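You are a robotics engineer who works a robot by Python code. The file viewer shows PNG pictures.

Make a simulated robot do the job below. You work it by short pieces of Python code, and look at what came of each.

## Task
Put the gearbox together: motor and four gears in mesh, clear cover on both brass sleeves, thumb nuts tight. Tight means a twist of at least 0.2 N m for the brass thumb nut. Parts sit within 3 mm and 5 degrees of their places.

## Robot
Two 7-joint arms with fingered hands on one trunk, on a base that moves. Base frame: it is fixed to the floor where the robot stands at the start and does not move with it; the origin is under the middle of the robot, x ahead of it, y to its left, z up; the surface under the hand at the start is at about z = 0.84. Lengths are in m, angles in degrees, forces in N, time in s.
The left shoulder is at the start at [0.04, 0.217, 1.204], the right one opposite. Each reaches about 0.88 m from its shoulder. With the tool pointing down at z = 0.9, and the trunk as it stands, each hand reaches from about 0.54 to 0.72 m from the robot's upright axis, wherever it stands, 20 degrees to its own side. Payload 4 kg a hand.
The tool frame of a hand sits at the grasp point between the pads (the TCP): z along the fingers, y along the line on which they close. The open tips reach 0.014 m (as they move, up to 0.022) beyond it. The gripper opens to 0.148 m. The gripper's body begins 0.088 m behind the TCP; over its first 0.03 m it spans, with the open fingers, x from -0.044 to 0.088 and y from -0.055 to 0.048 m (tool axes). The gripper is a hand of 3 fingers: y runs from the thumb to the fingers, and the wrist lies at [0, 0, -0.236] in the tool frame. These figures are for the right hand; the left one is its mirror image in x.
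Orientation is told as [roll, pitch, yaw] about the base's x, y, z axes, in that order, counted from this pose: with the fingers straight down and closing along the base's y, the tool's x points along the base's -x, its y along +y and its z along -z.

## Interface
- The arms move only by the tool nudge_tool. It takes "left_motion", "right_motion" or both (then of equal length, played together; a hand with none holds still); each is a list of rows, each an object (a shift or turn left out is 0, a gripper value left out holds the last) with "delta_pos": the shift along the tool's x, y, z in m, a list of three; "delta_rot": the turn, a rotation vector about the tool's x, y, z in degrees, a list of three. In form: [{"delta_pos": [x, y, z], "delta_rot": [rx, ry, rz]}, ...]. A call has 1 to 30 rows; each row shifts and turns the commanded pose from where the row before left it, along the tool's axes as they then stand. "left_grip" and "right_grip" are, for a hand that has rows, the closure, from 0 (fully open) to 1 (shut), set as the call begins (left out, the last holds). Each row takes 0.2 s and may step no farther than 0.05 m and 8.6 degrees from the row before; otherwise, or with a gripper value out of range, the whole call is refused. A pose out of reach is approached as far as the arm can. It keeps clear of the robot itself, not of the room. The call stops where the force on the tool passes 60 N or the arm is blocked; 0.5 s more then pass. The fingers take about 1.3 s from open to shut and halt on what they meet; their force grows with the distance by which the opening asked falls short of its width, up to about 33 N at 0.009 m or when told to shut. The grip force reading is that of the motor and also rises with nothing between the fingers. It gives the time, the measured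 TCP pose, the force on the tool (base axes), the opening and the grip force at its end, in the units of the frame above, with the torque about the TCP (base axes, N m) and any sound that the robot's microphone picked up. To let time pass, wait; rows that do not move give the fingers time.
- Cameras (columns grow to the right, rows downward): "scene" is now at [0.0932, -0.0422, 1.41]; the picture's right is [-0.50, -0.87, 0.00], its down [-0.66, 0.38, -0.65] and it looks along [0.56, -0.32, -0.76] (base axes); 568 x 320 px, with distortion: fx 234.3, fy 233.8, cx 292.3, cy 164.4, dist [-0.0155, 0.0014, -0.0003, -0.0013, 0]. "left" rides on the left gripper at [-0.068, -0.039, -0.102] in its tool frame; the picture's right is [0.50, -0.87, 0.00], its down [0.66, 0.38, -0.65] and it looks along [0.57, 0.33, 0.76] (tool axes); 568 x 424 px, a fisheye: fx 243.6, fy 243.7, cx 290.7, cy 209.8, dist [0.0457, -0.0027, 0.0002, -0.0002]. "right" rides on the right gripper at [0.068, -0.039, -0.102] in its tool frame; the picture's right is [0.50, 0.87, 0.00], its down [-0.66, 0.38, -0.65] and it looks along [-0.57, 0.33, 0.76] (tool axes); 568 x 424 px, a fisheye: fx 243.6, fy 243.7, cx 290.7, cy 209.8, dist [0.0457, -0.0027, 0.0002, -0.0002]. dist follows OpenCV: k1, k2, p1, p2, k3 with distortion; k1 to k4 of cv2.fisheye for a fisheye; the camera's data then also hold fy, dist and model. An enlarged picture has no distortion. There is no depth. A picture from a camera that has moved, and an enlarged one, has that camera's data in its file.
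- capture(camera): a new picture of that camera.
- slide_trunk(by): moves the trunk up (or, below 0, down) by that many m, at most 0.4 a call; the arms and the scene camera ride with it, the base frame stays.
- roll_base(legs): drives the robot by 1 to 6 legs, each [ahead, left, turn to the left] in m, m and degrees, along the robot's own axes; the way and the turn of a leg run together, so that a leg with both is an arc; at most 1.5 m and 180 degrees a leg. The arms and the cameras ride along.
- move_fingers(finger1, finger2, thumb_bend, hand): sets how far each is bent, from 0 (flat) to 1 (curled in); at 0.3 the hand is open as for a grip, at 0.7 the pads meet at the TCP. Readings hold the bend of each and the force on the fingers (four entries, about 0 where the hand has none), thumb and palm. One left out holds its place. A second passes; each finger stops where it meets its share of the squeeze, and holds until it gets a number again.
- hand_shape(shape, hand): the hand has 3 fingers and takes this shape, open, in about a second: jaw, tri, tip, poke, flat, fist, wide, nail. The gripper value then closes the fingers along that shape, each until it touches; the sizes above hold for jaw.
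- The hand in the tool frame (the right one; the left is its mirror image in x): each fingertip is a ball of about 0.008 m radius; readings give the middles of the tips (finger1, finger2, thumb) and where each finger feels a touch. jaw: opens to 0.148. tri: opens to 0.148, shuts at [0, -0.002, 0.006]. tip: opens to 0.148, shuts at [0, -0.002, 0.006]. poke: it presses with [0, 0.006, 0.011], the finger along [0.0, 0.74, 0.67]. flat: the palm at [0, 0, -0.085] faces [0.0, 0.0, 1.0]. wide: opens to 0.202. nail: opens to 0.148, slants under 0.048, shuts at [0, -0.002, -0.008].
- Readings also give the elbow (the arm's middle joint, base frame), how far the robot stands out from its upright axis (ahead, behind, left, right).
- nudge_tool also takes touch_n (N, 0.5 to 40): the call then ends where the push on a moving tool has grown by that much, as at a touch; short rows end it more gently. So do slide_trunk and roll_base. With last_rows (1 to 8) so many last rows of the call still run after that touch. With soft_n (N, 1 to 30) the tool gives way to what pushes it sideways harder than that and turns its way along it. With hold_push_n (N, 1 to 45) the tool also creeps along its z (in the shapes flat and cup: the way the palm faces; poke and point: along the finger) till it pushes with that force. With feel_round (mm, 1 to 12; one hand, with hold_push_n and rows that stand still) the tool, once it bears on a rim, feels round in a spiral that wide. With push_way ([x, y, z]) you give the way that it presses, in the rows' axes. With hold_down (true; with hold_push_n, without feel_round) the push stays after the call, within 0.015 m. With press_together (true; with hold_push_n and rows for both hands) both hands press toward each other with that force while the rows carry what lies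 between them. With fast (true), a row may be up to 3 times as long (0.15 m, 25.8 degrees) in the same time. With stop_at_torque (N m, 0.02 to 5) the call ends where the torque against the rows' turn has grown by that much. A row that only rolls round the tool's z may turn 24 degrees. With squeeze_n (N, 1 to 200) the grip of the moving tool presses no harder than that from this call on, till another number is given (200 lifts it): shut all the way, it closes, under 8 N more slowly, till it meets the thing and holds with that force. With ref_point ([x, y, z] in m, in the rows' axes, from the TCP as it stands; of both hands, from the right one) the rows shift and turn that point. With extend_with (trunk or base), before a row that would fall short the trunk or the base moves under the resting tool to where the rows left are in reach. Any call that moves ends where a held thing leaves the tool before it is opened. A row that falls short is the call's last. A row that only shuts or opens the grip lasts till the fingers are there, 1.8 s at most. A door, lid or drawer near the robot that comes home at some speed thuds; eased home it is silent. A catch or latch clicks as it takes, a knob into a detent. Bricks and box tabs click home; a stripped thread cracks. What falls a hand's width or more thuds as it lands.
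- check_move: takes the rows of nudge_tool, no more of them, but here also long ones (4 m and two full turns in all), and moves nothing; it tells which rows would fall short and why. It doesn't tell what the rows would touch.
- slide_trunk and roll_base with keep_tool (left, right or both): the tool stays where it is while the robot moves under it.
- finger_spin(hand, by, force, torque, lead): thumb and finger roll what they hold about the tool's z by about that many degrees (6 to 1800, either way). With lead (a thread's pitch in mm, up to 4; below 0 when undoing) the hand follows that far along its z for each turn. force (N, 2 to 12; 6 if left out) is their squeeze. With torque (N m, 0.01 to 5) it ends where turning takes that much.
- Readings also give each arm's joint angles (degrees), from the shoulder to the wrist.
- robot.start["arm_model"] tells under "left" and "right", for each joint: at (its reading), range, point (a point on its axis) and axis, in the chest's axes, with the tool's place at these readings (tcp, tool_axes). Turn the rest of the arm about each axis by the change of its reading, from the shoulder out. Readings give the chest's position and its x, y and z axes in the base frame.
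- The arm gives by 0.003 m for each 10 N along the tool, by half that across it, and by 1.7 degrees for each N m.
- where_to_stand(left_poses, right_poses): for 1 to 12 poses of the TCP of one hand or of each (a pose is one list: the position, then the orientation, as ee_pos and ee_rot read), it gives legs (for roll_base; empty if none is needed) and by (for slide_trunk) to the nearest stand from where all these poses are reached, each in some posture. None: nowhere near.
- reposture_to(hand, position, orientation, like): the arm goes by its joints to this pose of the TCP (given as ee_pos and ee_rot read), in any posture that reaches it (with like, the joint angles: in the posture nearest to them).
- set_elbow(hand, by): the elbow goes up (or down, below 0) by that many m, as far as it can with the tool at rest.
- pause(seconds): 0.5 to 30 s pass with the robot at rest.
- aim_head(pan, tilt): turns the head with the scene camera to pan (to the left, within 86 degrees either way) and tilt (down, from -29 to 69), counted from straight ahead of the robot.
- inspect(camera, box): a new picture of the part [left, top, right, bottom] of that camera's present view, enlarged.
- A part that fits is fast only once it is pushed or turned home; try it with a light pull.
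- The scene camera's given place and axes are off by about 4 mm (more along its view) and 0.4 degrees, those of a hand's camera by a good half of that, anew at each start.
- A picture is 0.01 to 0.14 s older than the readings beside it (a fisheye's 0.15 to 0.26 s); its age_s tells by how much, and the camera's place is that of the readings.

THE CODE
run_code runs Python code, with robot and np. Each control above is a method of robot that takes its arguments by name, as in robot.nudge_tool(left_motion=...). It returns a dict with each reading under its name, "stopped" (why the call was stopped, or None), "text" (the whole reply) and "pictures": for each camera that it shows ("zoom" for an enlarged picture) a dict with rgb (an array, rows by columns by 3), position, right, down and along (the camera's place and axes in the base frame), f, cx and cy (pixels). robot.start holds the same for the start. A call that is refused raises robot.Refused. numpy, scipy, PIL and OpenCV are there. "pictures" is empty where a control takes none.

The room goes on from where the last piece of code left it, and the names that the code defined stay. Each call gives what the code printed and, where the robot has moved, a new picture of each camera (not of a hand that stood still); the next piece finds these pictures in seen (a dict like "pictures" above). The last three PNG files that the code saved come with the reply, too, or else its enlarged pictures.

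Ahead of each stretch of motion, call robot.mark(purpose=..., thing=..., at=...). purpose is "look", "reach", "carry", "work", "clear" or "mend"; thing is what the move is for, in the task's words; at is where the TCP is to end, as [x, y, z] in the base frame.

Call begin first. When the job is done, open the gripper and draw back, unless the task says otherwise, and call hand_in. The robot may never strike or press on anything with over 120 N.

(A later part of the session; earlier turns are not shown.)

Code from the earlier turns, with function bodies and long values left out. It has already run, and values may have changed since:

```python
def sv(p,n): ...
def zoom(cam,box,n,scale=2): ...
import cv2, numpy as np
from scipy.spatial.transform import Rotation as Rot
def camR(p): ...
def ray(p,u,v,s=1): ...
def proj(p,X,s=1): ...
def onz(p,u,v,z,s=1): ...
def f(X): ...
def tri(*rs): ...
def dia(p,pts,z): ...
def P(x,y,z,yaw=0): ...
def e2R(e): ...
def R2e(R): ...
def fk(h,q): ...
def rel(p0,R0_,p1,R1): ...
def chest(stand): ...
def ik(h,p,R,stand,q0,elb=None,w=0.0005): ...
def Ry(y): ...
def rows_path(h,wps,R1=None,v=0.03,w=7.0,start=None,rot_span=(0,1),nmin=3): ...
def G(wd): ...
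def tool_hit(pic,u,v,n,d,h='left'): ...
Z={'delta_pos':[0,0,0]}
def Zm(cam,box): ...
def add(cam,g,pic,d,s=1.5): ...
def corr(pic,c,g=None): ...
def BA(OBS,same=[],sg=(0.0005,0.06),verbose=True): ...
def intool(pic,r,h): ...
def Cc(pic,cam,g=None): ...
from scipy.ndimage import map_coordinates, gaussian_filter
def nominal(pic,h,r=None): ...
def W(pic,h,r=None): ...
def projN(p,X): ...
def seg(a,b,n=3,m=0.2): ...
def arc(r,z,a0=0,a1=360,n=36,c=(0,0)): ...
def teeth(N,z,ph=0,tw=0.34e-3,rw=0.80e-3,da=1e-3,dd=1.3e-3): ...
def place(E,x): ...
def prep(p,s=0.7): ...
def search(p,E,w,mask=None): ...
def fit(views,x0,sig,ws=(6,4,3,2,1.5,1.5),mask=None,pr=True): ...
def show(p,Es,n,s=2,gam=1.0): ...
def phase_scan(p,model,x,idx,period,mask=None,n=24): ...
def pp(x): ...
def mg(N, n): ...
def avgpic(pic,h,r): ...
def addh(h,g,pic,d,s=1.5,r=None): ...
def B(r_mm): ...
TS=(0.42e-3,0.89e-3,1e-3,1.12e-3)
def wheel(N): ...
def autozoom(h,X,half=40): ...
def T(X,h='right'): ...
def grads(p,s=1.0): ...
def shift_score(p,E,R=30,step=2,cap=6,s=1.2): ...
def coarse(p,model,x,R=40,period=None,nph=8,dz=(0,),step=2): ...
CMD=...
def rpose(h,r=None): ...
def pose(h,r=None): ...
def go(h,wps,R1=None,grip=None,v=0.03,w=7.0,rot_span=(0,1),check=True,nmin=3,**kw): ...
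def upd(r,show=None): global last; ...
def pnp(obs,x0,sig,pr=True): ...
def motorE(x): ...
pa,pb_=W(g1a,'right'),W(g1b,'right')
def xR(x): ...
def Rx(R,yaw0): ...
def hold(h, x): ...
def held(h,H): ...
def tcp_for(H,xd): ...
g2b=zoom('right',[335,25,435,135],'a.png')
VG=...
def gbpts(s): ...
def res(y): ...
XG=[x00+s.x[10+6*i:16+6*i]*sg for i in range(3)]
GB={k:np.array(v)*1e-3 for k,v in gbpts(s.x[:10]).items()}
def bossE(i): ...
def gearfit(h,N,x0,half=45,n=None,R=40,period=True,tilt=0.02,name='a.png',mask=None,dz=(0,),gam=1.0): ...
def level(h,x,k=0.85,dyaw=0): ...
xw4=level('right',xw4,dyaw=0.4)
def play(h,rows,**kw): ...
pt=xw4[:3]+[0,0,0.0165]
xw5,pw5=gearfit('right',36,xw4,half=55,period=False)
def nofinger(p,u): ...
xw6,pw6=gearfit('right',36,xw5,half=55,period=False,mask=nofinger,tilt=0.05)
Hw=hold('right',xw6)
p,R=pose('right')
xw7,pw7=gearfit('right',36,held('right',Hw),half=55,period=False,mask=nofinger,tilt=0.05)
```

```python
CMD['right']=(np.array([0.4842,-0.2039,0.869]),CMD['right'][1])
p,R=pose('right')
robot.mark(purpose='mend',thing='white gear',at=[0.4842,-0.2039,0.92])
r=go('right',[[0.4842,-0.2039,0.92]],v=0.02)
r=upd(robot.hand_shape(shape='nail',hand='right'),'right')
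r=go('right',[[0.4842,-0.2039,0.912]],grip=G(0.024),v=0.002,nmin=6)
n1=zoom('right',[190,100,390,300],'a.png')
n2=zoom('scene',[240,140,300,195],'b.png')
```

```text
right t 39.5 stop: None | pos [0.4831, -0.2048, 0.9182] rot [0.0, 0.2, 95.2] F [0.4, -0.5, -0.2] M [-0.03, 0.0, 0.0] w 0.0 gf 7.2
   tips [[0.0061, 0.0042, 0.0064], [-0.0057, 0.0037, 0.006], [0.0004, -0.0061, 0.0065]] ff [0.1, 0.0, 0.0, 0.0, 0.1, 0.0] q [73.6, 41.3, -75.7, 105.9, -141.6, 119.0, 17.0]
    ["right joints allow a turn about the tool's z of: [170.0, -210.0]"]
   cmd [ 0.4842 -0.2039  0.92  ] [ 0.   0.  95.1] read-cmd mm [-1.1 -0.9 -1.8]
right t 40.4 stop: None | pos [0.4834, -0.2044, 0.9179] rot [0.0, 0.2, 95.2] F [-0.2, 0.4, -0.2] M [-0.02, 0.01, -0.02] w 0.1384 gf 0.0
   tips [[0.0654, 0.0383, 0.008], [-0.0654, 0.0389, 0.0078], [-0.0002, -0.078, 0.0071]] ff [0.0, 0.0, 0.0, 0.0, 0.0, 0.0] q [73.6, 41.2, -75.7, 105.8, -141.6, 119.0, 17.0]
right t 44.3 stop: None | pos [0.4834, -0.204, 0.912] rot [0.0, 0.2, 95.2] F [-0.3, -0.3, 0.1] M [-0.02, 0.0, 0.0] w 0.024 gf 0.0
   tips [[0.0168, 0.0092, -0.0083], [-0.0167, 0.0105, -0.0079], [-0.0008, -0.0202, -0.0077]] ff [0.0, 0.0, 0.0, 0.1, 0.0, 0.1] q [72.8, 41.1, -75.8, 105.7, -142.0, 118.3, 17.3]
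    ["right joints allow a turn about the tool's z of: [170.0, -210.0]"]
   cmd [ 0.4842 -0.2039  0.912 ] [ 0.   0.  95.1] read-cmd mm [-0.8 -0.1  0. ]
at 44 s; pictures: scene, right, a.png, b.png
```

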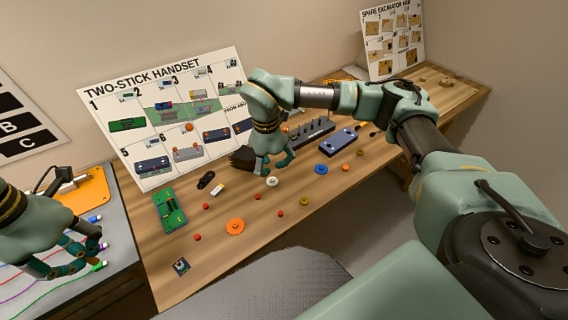

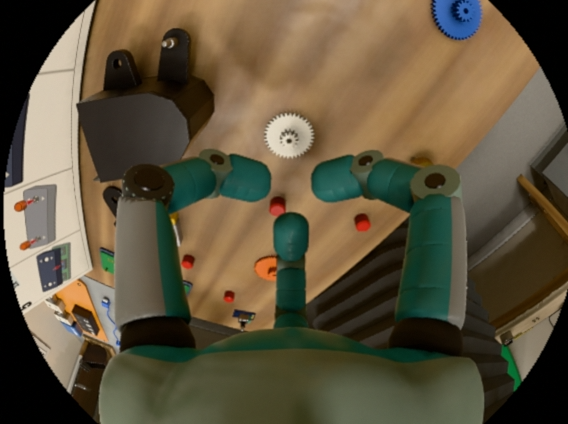

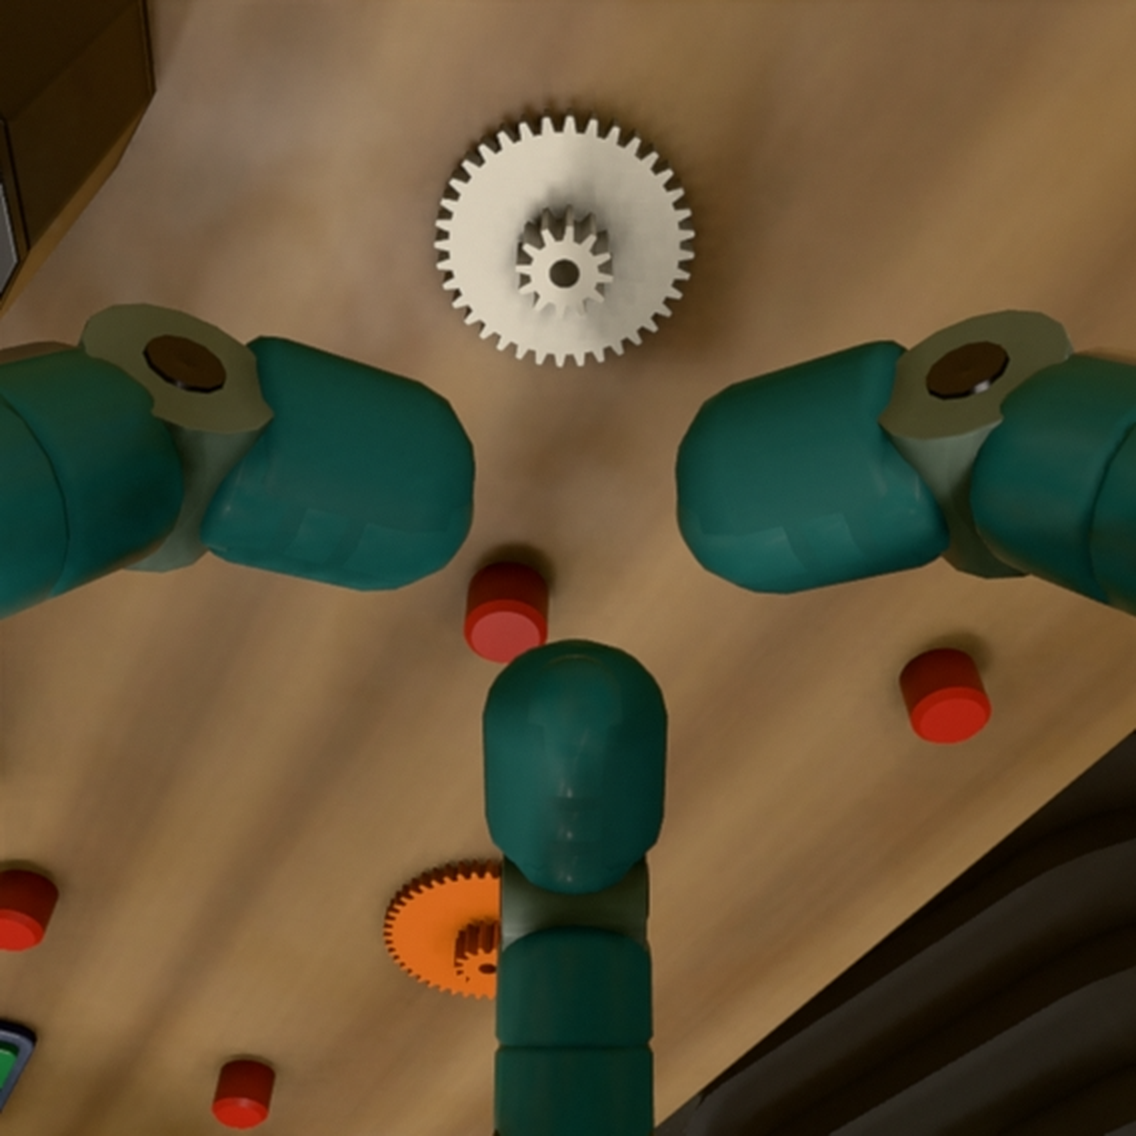

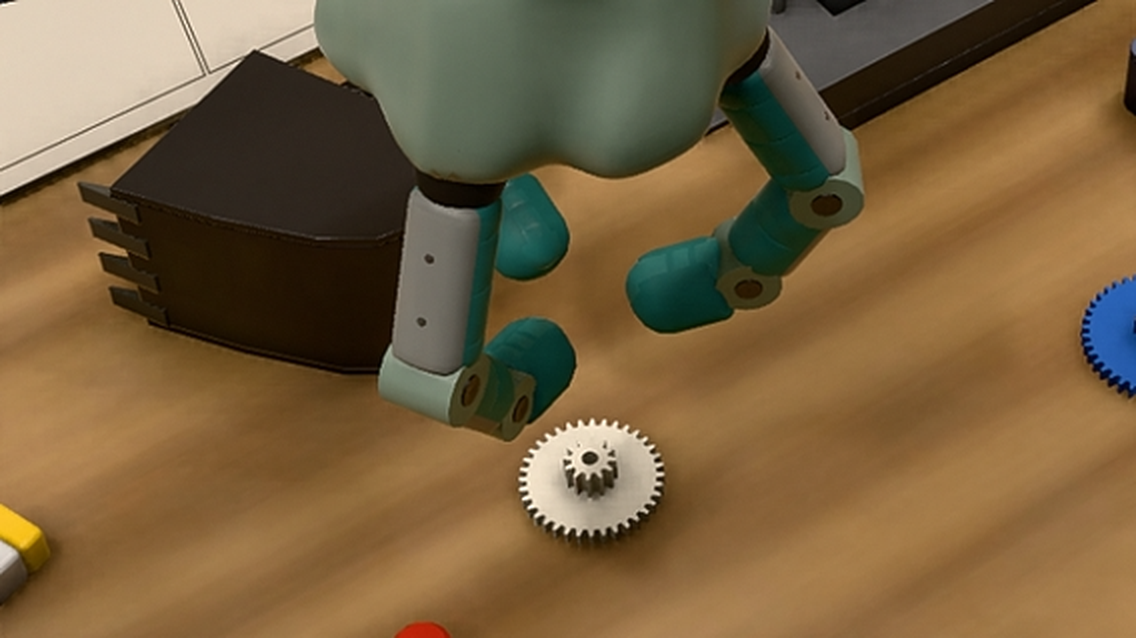

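```python
x=xw4.copy()
xw8,pw8=gearfit('right',36,x,half=40,mask=nofinger,name='b.png')
pt=xw8[:3]+[0,0,-0.001]
robot.mark(purpose='mend',thing='white gear',at=f(pt+[0,0,0.003]))
r=go('right',[pt+[0,0,0.02]],Ry(95.1),grip=G(0.020),v=0.02)
r=go('right',[pt],v=0.0025,touch_n=2.5)
xw9,pw9=gearfit('right',36,xw8,half=55,period=False,mask=nofinger); print(T(xw9[:3]))
```

```text
n 216 of 216 med|e| px 0.08 inl 1.0 sd [0.02 0.03 0.09 1.58 1.58 0.47]
('xyz', [485.97, -203.99, 843.01], 'tilt', [0.09, -0.02], 'yaw', 12.72)
right t 45.5 stop: None | pos [0.4841, -0.2043, 0.8601] rot [0.0, 0.2, 95.2] F [0.2, 0.6, -0.5] M [-0.03, -0.01, 0.0] w 0.0192 gf 0.1
   tips [[0.0144, 0.0091, -0.0077], [-0.0155, 0.0089, -0.0084], [0.0005, -0.0181, -0.0083]] ff [0.0, 0.0, 0.1, 0.1, 0.2, 0.1] q [67.2, 40.2, -76.7, 102.7, -144.3, 112.5, 18.3]
    ["right joints allow a turn about the tool's z of: [170.0, -210.0]"]
   cmd [ 0.486 -0.204  0.862] [ 0.   0.  95.1] read-cmd mm [-1.9 -0.3 -1.9]
right t 48.4 stop: stopped in row 11 (right hand): the force on the tool changed by as much as was asked; the commanded pose now lies on the row's line, as far along as the tool got | pos [0.4843, -0.2033, 0.8438] rot [0.0, 0.2, 95.2] F [-0.3, 0.1, 1.0] M [-0.01, -0.02, -0.02] w 0.0203 gf 0.1
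   tips [[0.0165, 0.0094, -0.0073], [-0.0143, 0.0085, -0.0087], [0.0005, -0.0181, -0.0083]] ff [0.2, 0.2, 0.1, 0.1, 0.5, 0.0] q [65.3, 39.9, -76.9, 101.6, -145.0, 110.4, 18.6]
    ['right_touch: [-, -, [0.0001, -0.0171, 0.0002]]', "right joints allow a turn about the tool's z of: [170.0, -210.0]"]
   cmd [ 0.486 -0.204  0.842] [ 0.   0.  95.1] read-cmd mm [-1.7  0.7  1.8]
   stopped on the line at [ 0.486  -0.204   0.8438] [ 0.   0.  95.1]
  n 84 of 216 med|e| px 0.08 inl 0.96 sd [0.05 0.07 0.12 1.75 1.66 0.64]
('xyz', [485.79, -203.62, 843.87], 'tilt', [0.16, -0.01], 'yaw', 12.78)
[-0.39  0.15 -0.05]
at 48 s; pictures: scene, right, b.png, a.png
```

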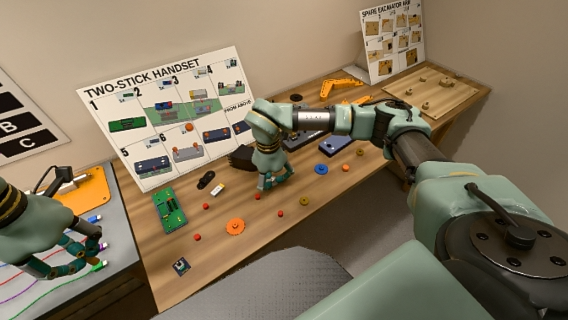

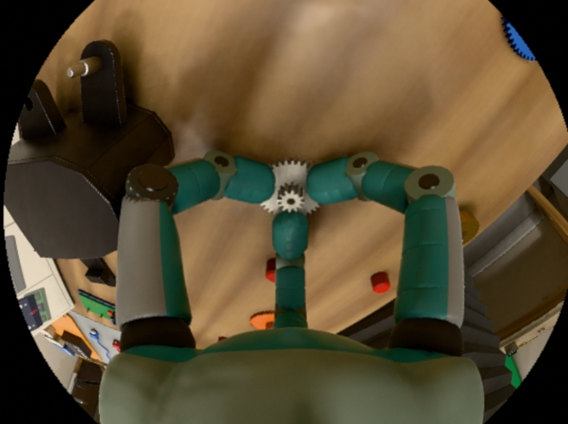

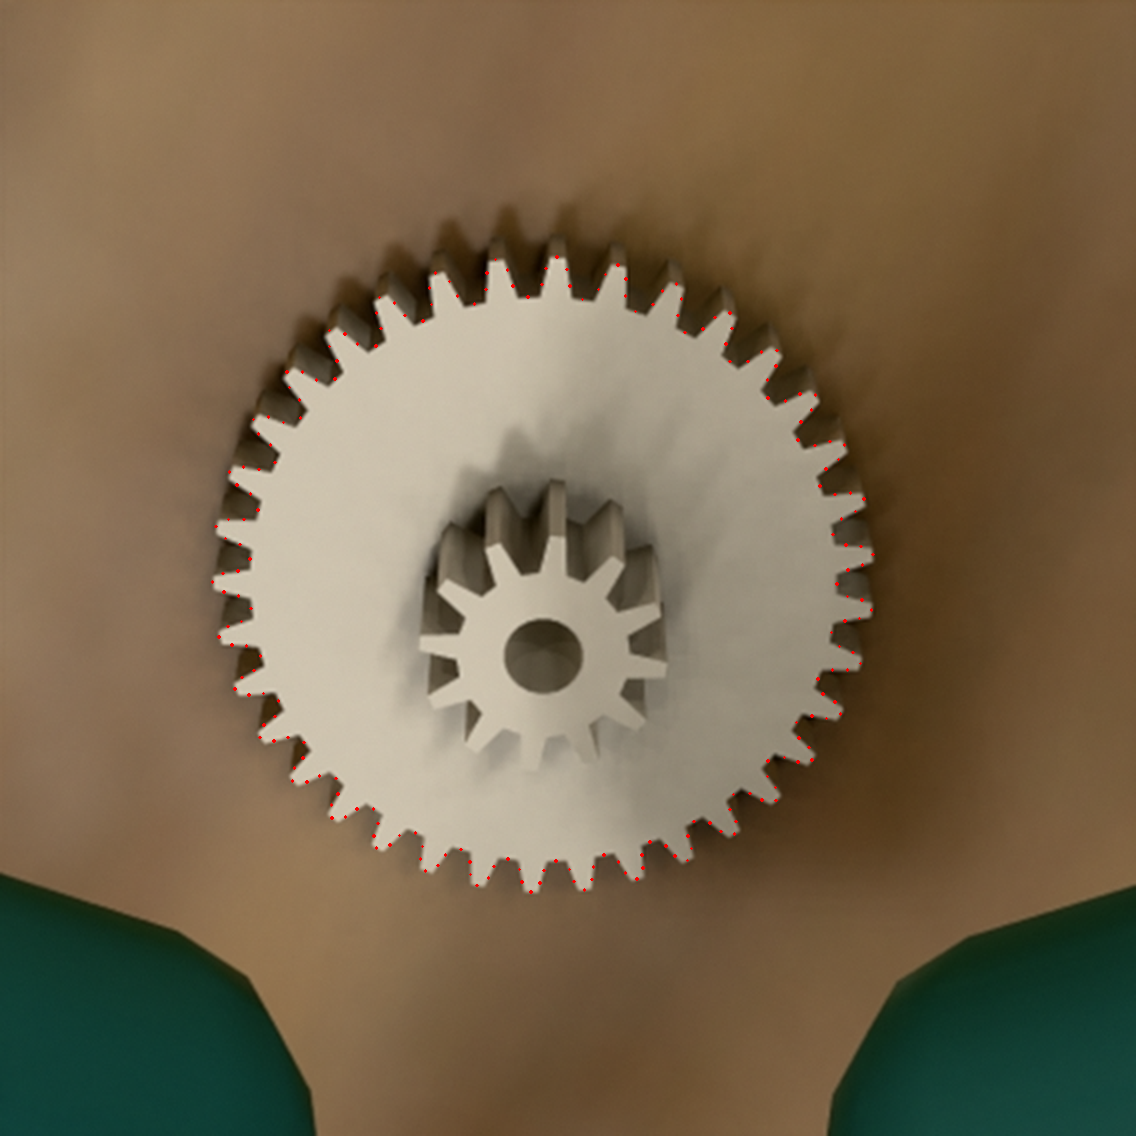

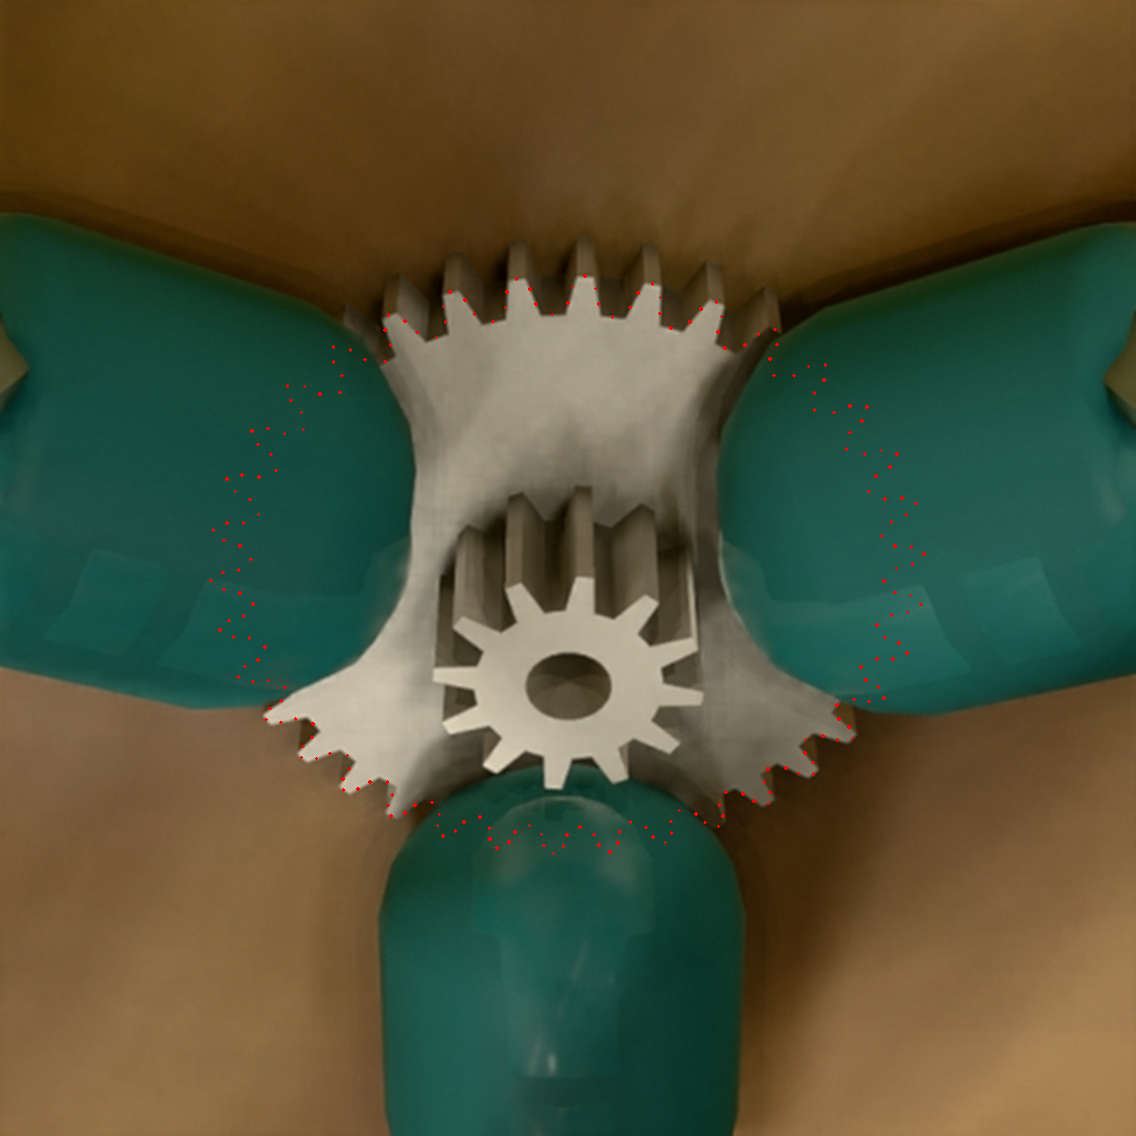

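```python
c0=pose('right')
r=play('right',[Z,Z,Z],right_grip=1.0,squeeze_n=5,hold_push_n=3)
CMD['right']=(np.r_[c0[0][:2],CMD['right'][0][2]],c0[1])
xw10,pw10=gearfit('right',36,xw9,half=55,period=False,mask=nofinger,tilt=0.05); print(T(xw10[:3]))
```

```text
right t 49.8 stop: None | pos [0.4852, -0.2042, 0.8424] rot [0.0, 0.2, 95.2] F [-0.1, -0.1, 0.7] M [-0.02, 0.01, -0.04] w 0.0099 gf 5.1
   tips [[0.0104, 0.0061, -0.0091], [-0.0098, 0.006, -0.0085], [0.0001, -0.0126, -0.0085]] ff [3.8, 3.9, 0.0, 0.1, 4.1, 0.0] q [65.2, 39.8, -76.9, 101.5, -145.1, 110.3, 18.6]
    ['right_mean force: [-0.13, -0.03, 1.34]', 'right_touch: [[0.0061, 0.0034, -0.0081], [-0.0041, 0.0029, -0.008], [0.0002, -0.007, -0.0071]]', "right joints allow a turn about the tool's z of: [170.0, -210.0]"]
   cmd [ 0.486  -0.204   0.8438] [ 0.   0.  95.1] read-cmd mm [-0.8 -0.2 -1.4]
  n 51 of 216 med|e| px 0.11 inl 0.94 sd [0.07 0.1  0.16 2.79 2.86 1.04]
('xyz', [485.95, -204.22, 843.52], 'tilt', [0.11, 0.04], 'yaw', 13.26)
[ 0.23  0.03 -1.12]
at 50 s; pictures: scene, right, a.png
```

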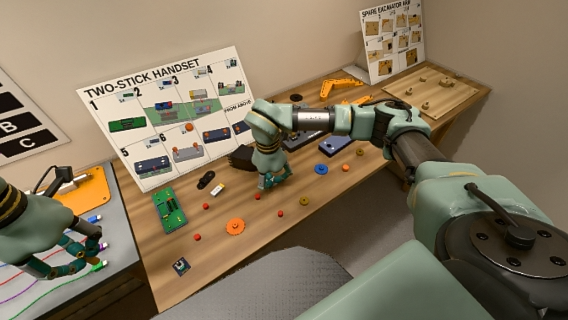

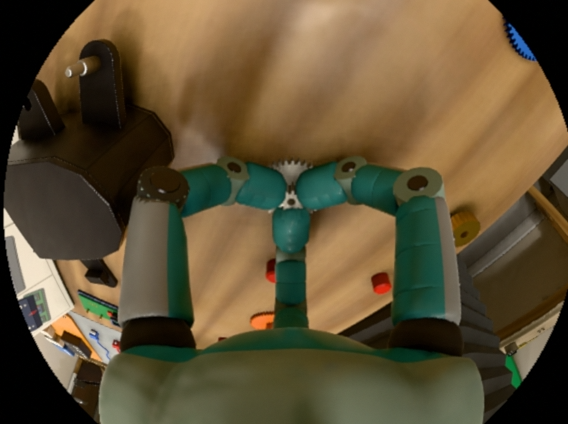

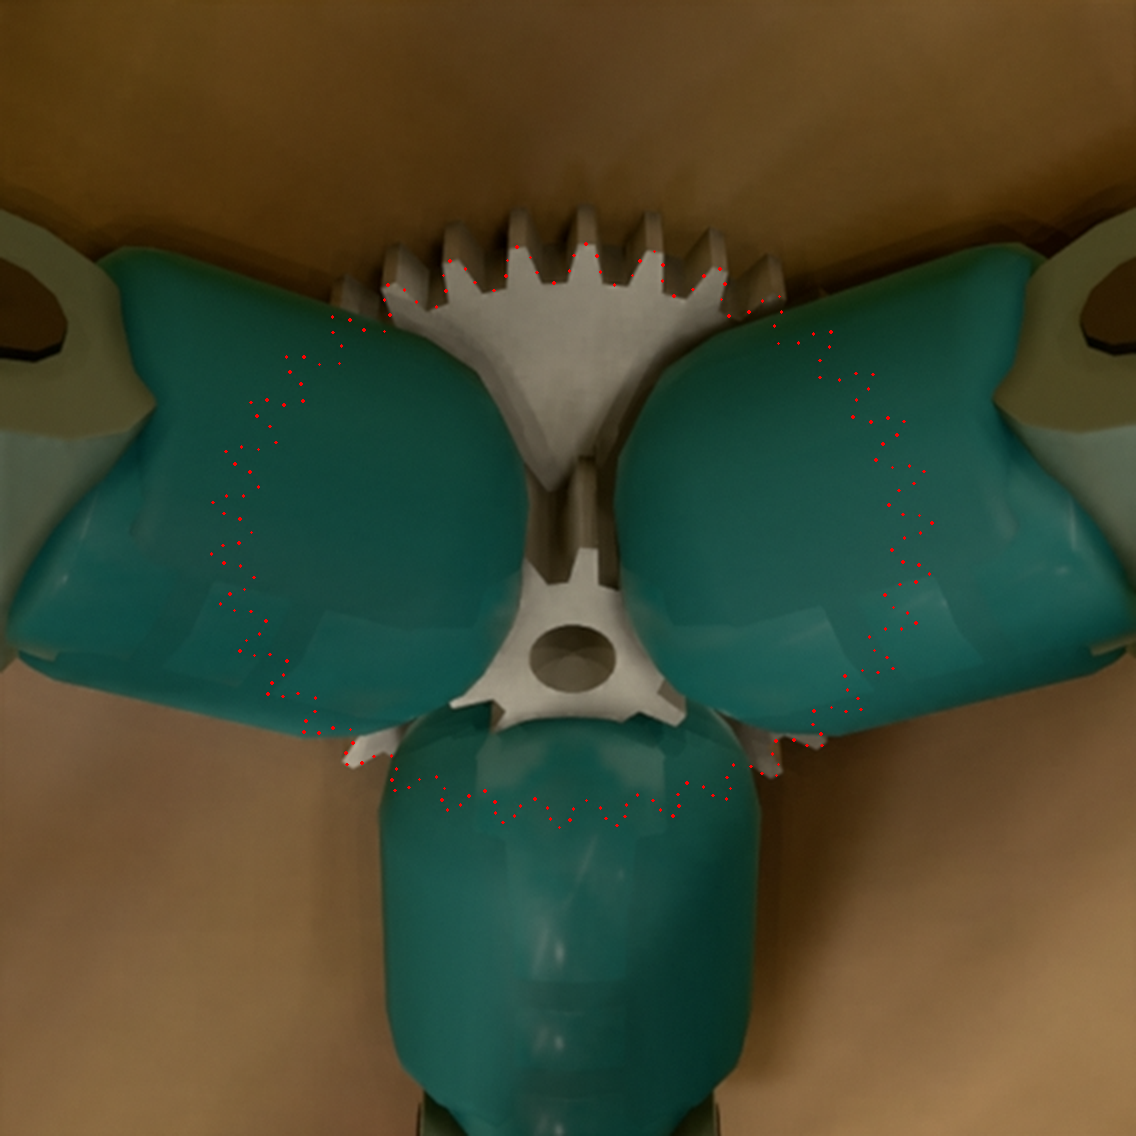

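```python
Hw=hold('right',xw10)
robot.mark(purpose='carry',thing='white gear',at=[0.6015,-0.3677,0.925])
r=play('right',[{'delta_pos':[0,0,-0.008]}]*2)
xw11,pw11=gearfit('right',36,held('right',Hw),half=55,period=False,mask=nofinger,tilt=0.05,R=20); print(T(xw11[:3]))
```

```text
right t 50.7 stop: None | pos [0.4848, -0.2048, 0.8578] rot [0.0, 0.2, 95.2] F [-0.1, -1.3, -0.1] M [0.0, 0.04, -0.01] w 0.0091 gf 5.2
   tips [[0.0104, 0.0061, -0.0091], [-0.0098, 0.006, -0.0085], [0.0001, -0.0126, -0.0085]] ff [3.3, 3.3, 0.1, 0.0, 3.2, 0.1] q [66.9, 40.3, -76.9, 102.6, -144.3, 111.8, 18.4]
    ['right_touch: [[0.0051, 0.0025, -0.0095], [-0.0044, 0.0027, -0.0095], [-0.0002, -0.006, -0.0084]]', "right joints allow a turn about the tool's z of: [170.0, -210.0]"]
   cmd [ 0.486  -0.204   0.8584] [ 0.   0.  95.1] read-cmd mm [-1.2 -0.8 -0.6]
  n 51 of 216 med|e| px 0.17 inl 0.9 sd [0.08 0.11 0.18 3.36 3.48 1.27]
('xyz', [485.88, -204.01, 858.99], 'tilt', [-0.06, 0.35], 'yaw', 12.97)
[ 0.01  0.08 -0.59]
at 51 s; pictures: scene, right, a.png
```

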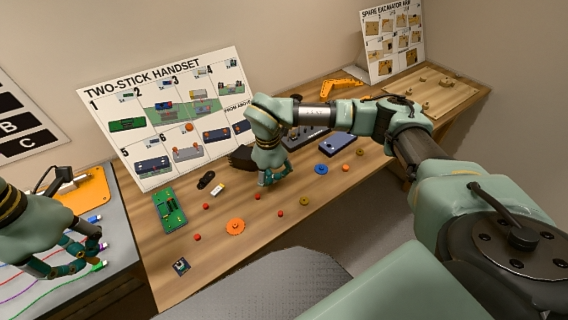

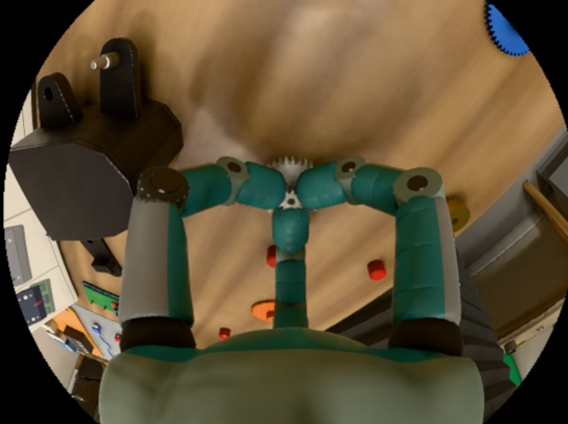

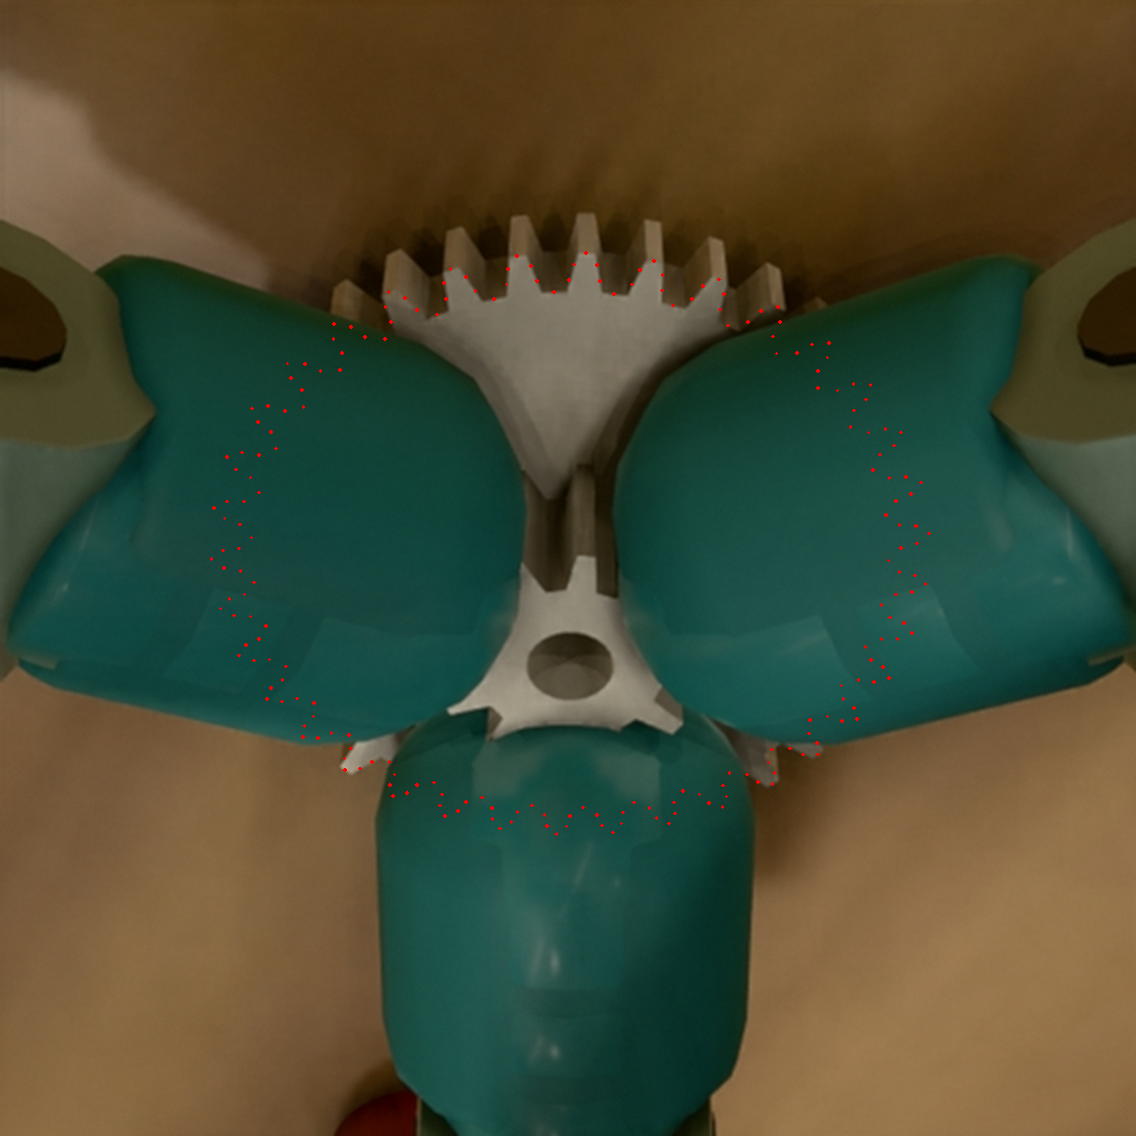

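```python
Hw=hold('right',xw11); p,R=pose('right')
r=go('right',[p+[0,-0.002,0.03],[0.52,-0.275,0.938],[0.58,-0.352,0.942],[0.6015,-0.3677,0.924]],Ry(90.7),v=0.026,rot_span=(0.1,0.9))
xw12,pw12=gearfit('right',36,held('right',Hw),half=55,period=False,mask=nofinger,tilt=0.05,R=20); print(T(xw12[:3]))
g3=zoom('right',[210,20,420,230],'b.png')
sm=zoom('scene',[265,95,325,145],'c.png')
```

```text
right t 54.3 stop: None | pos [0.6002, -0.3681, 0.9244] rot [0.0, 0.2, 90.6] F [0.8, -0.1, -0.2] M [-0.01, -0.01, 0.02] w 0.009 gf 5.0
   tips [[0.0112, 0.0051, -0.0094], [-0.0098, 0.006, -0.0085], [0.0001, -0.0126, -0.0085]] ff [3.4, 2.9, 0.0, 0.1, 3.5, 0.1] q [80.4, 42.5, -79.6, 64.8, -133.9, 110.0, -14.6]
    ['right_touch: [[0.0054, 0.0021, -0.0084], [-0.0049, 0.0019, -0.0086], [0.0004, -0.0063, -0.0084]]', "right joints allow a turn about the tool's z of: [200.0, -160.0]"]
   cmd [ 0.6015 -0.3677  0.924 ] [ 0.   0.  90.7] read-cmd mm [-1.3 -0.4  0.4]
  n 41 of 216 med|e| px 0.32 inl 0.88 sd [0.1  0.16 0.29 5.23 8.69 1.99]
('xyz', [602.08, -367.4, 924.83], 'tilt', [2.81, -1.43], 'yaw', 7.94)
[-0.29 -0.58 -0.83]
at 54 s; pictures: scene, right, a.png, b.png, c.png
```

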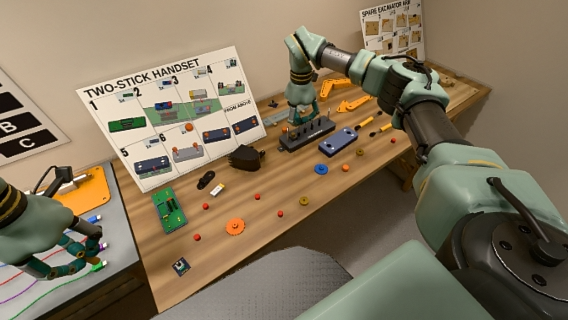

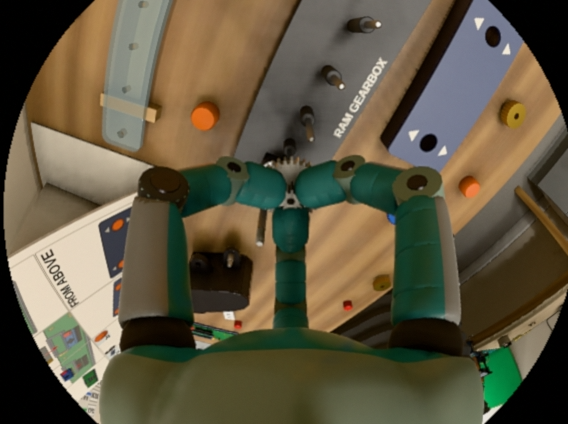

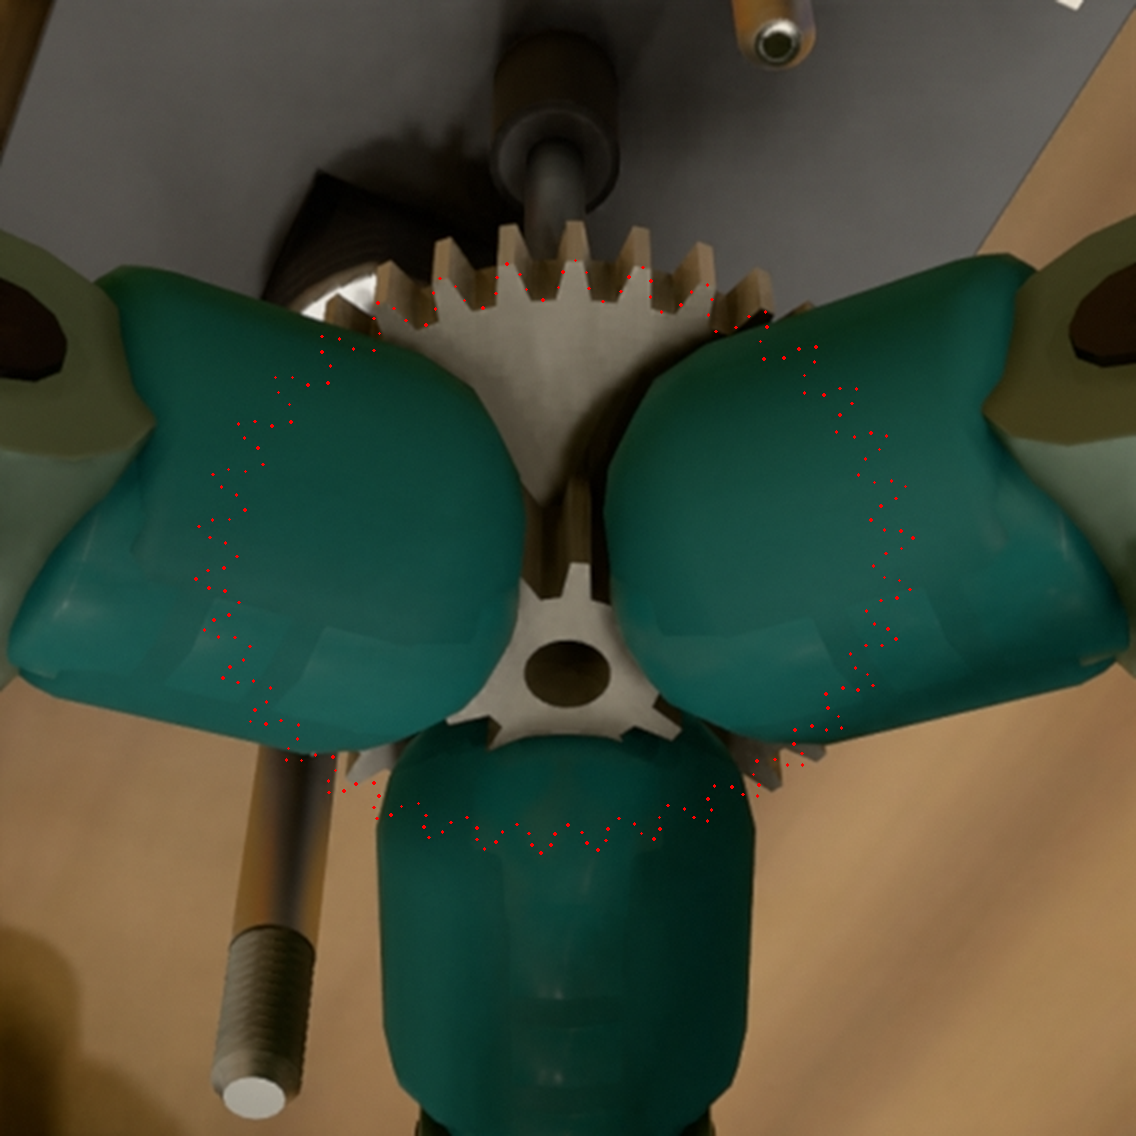

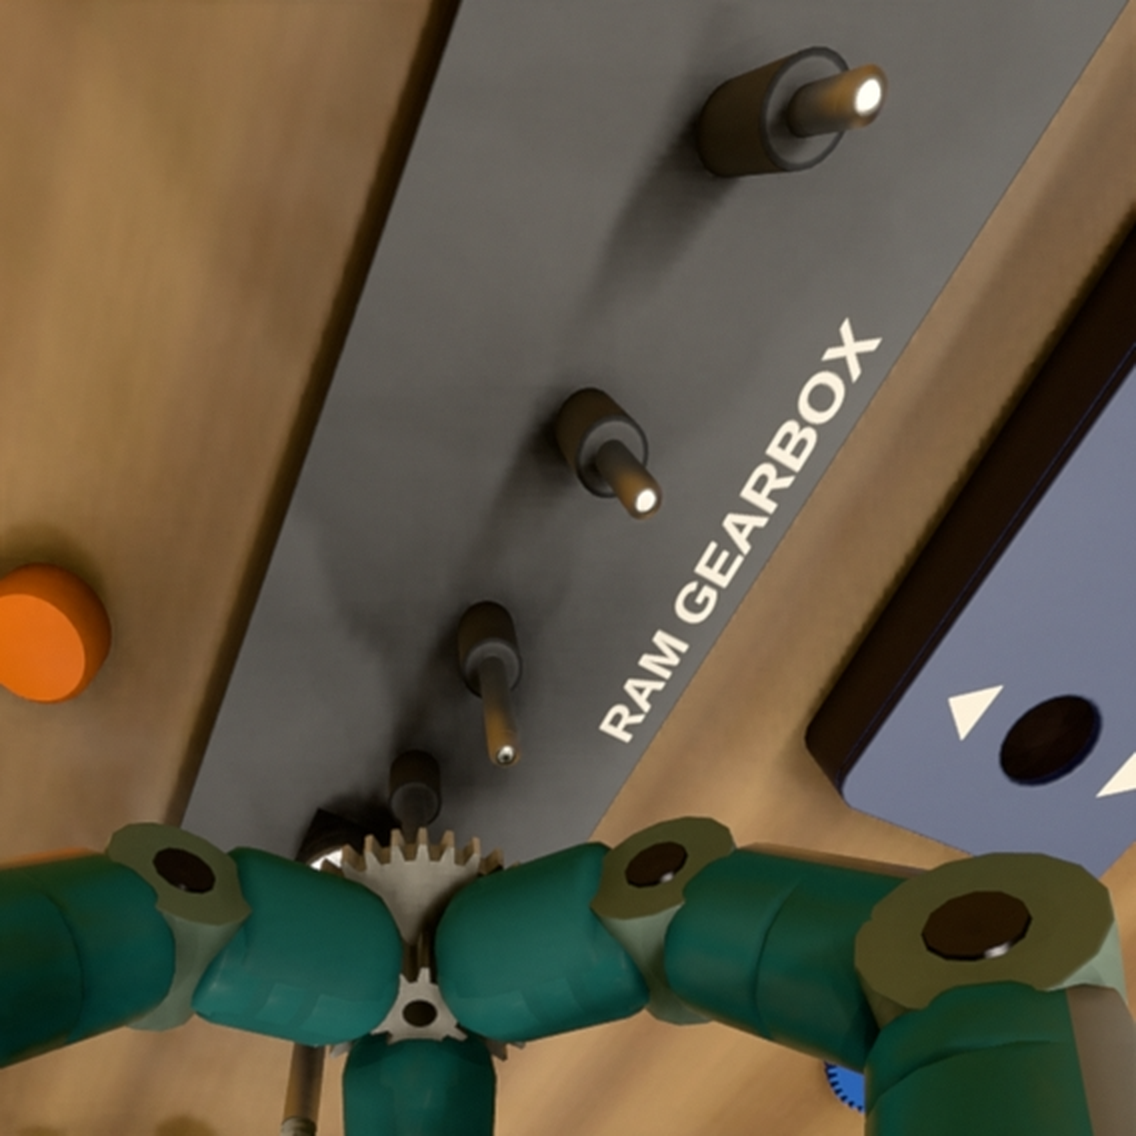

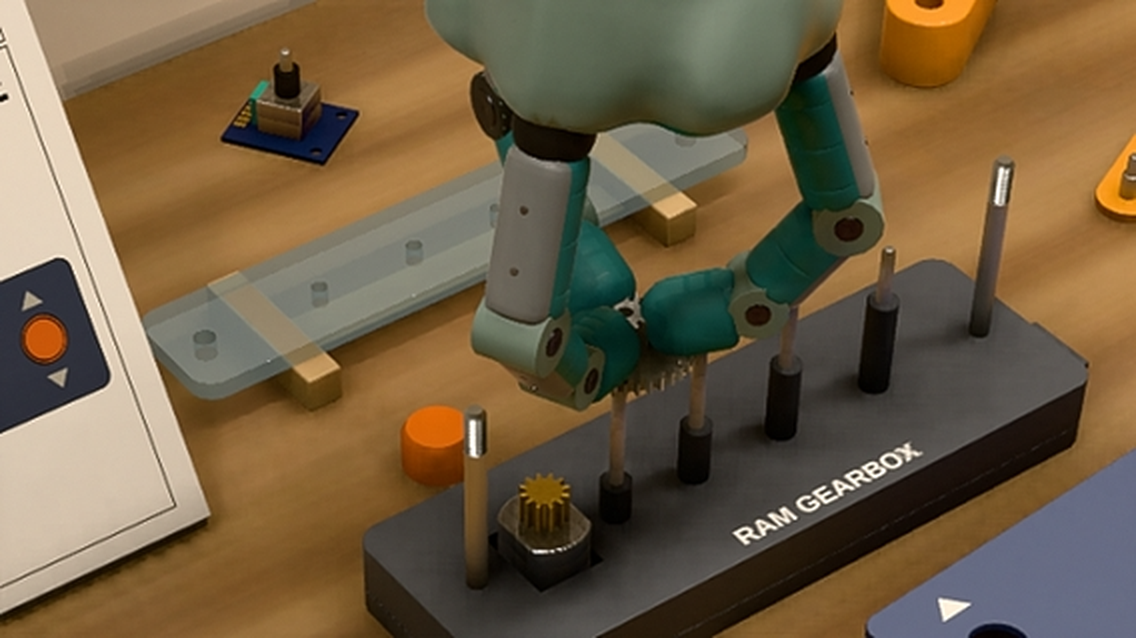

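```python
def to_local(X,x): return (np.asarray(X)-x[:3])@xR(x)
def onplane(p,uv,x,z=0):
    out=[]
    Rr=xR(x)
    for u,v in uv:
        o,d=ray(p,u,v); o=Rr.T@(o-x[:3]); d=Rr.T@d; out.append(o+d*(z-o[2])/d[2])
    return np.array(out)
# text outline from the near view
pt_=W(g2b,'right',None); pt_=VG[1][2][0]
g=prep(pt_)[1]; m=(g>185).astype(np.uint8)
cs,_=cv2.findContours(cv2.resize(g,None,fx=3,fy=3,interpolation=cv2.INTER_CUBIC).__gt__(193).astype(np.uint8),cv2.RETR_LIST,cv2.CHAIN_APPROX_NONE)
TX=[]
for c_ in cs:
    c_=(c_[:,0].astype(float)+.5)/3-.5
    if len(c_)<60: continue
    L=onplane(pt_,c_[::1][::3],XG[1]); 
    if not (-.033<L[:,1].min() and L[:,1].max()<-.023 and .043<L[:,0].min() and L[:,0].max()<.109): continue
    for i in range(0,len(L),5):
        a,b,cc=L[i-3],L[(i+3)%len(L)],L[i]; d=(b-a); 
        if np.linalg.norm(cc-(a+b)/2)<0.06*np.linalg.norm(d): TX.append(np.r_[np.mean([L[(i+k)%len(L)] for k in (-1,0,1)],0),d/np.linalg.norm(d)])
TX=np.array(TX); 
t,n,wt=search(pt_,place(TX,XG[1]),1.5); TX=TX[wt>.5]; TX[:,:3]=onplane(pt_,t[wt>.5],XG[1]); print(len(TX))
print('near edge',onplane(pt_,[((271+.5)/2-.5,567),(567,(100+.5)/2-.5)],XG[1])*1000, onplane(pa,[(368,567),(567,281)],XG[0])*1000)
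SH=[.024,.051,.082,.116]; BH=[.0133,.0193,.0253,.0313]
def gbE(sh=(1,2,3),text=True,postA=True,postB=False):
    E=[TX] if text else []
    for i in sh: E.append(arc(0.00095,GB['s1'][2],n=20,c=(SH[i],0)))
    if postA: E.append(arc(0.002,GB['At'][2],n=24,c=(GB['At'][0],0)))
    if postB: E.append(arc(0.002,GB['At'][2],n=24,c=(0.156,0)))
    E=np.vstack(E); return lambda x: place(E,x)
pg3=W(g3,'right'); pg3a=W(autozoom('right',place(np.r_[.076,-.02,0,0,0,1][None],XG[1])[0,:3],50),'right')
x=coarse(pg3a,gbE(),XG[1],40)
xg3=fit([(pg3a,gbE(postA=False)),(pw12,gbE((1,),False)),(pg3,gbE((3,),False,False))],x,[.003,.003,.003,.003,.003,.005]); print(pp(xg3))
show(pg3a,gbE()(xg3),'b.png')
xg3p=pnp([(pw12,(777,42),GB['s2']),(pw12,(254,1097),GB['At']),(pw12,(320,171),GB['pk_fB']),(pg3,(868,95),GB['s4']),(pg3,(645,499),GB['s3']),(pg3,(882,341),GB['Xb']),(pg3,(628,743),GB['Rb'])],XG[1],[.003,.003,.003,.003,.003,.005]); print(pp(xg3p))
def gearE(N,n,pph,pic,x0,hub=None):
    """wheel top, pinion top, bore, and the wheel's side edges that face the camera"""
    v=to_local(pic['position'],x0); a0=np.arctan2(v[1],v[0]); E=[teeth(N,0,0,*TS),arc(0.00216,0.008,n=40)]
    if n and pph is not None: E.append(teeth(n,0.008,pph,*TS))
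    for k in range(N):
        a=2*np.pi*k/N
        if np.cos(a-a0)>0.75:
            e=np.array([np.cos(a),np.sin(a),0]); t=np.array([-e[1],e[0],0]); r=N/2*1e-3+1e-3
            E.append(seg(e*r-t*TS[0]-[0,0,.004],e*r+t*TS[0]-[0,0,.004],1))
    E=np.vstack(E); return lambda x: place(E,x)
def pin_phase(pic,x,n,mask=None):
    m=lambda y: place(teeth(n,0.008,y[6],*TS),y); y=np.r_[x[:6],0]; y[6]=phase_scan(pic,m,y,6,2*np.pi/n,mask,n=36)
    return fit([(pic,m)],y,[0]*6+[.1],ws=(3,2,1.5),mask=mask)[6]
ppw=pin_phase(pw8,xw8,12); print('white pinion phase',np.degrees(ppw))
x=held('right',Hw); m=gearE(36,12,ppw,pw12,x); x=coarse(pw12,m,x,12,step=1)
xw12=fit([(pw12,m)],x,[.001,.001,.001,.03,.03,.03],ws=(4,3,2,1.5,1.5),mask=nofinger); print(pp(xw12),T(xw12[:3])); show(pw12,[m(xw12),gbE((1,),False)(xg3)],'a.png')
```

```text
226
near edge [[ 38.7806 -34.6532   0.    ]
 [118.1258 -34.5069   0.    ]] [[ -2.9421 -34.5669   0.    ]
 [ 48.5924 -34.6808   0.    ]]
  n 321 of 350 med|e| px 0.16 inl 0.88 sd [0.03 0.01 0.03 0.37 0.37 0.27]
('xyz', [599.77, -343.25, 864.66], 'tilt', [0.28, 0.01], 'yaw', -84.17, 'rest', [])
  res px(2x) [0.3, -0.5, -0.4, 0.9, 0.3, -1.0, -0.8, 1.1, -0.2, 2.3, 0.6, -3.0, 0.6, -0.9] sd [0.09 0.07 0.12 1.47 1.65 1.01]
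('xyz', [599.64, -343.23, 864.58], 'tilt', [0.16, 0.13], 'yaw', -84.12, 'rest', [])
  n 68 of 72 med|e| px 0.64 inl 0.59 sd [0.   0.   0.   0.   0.   0.   2.68]
white pinion phase 15.740933141853859
  n 109 of 336 med|e| px 0.15 inl 0.94 sd [0.04 0.06 0.09 2.47 3.25 1.56]
('xyz', [601.66, -367.88, 924.68], 'tilt', [-0.27, 0.38], 'yaw', 10.02, 'rest', []) [ 0.18 -0.16 -0.68]
at 54 s; pictures: b.png, a.png
```

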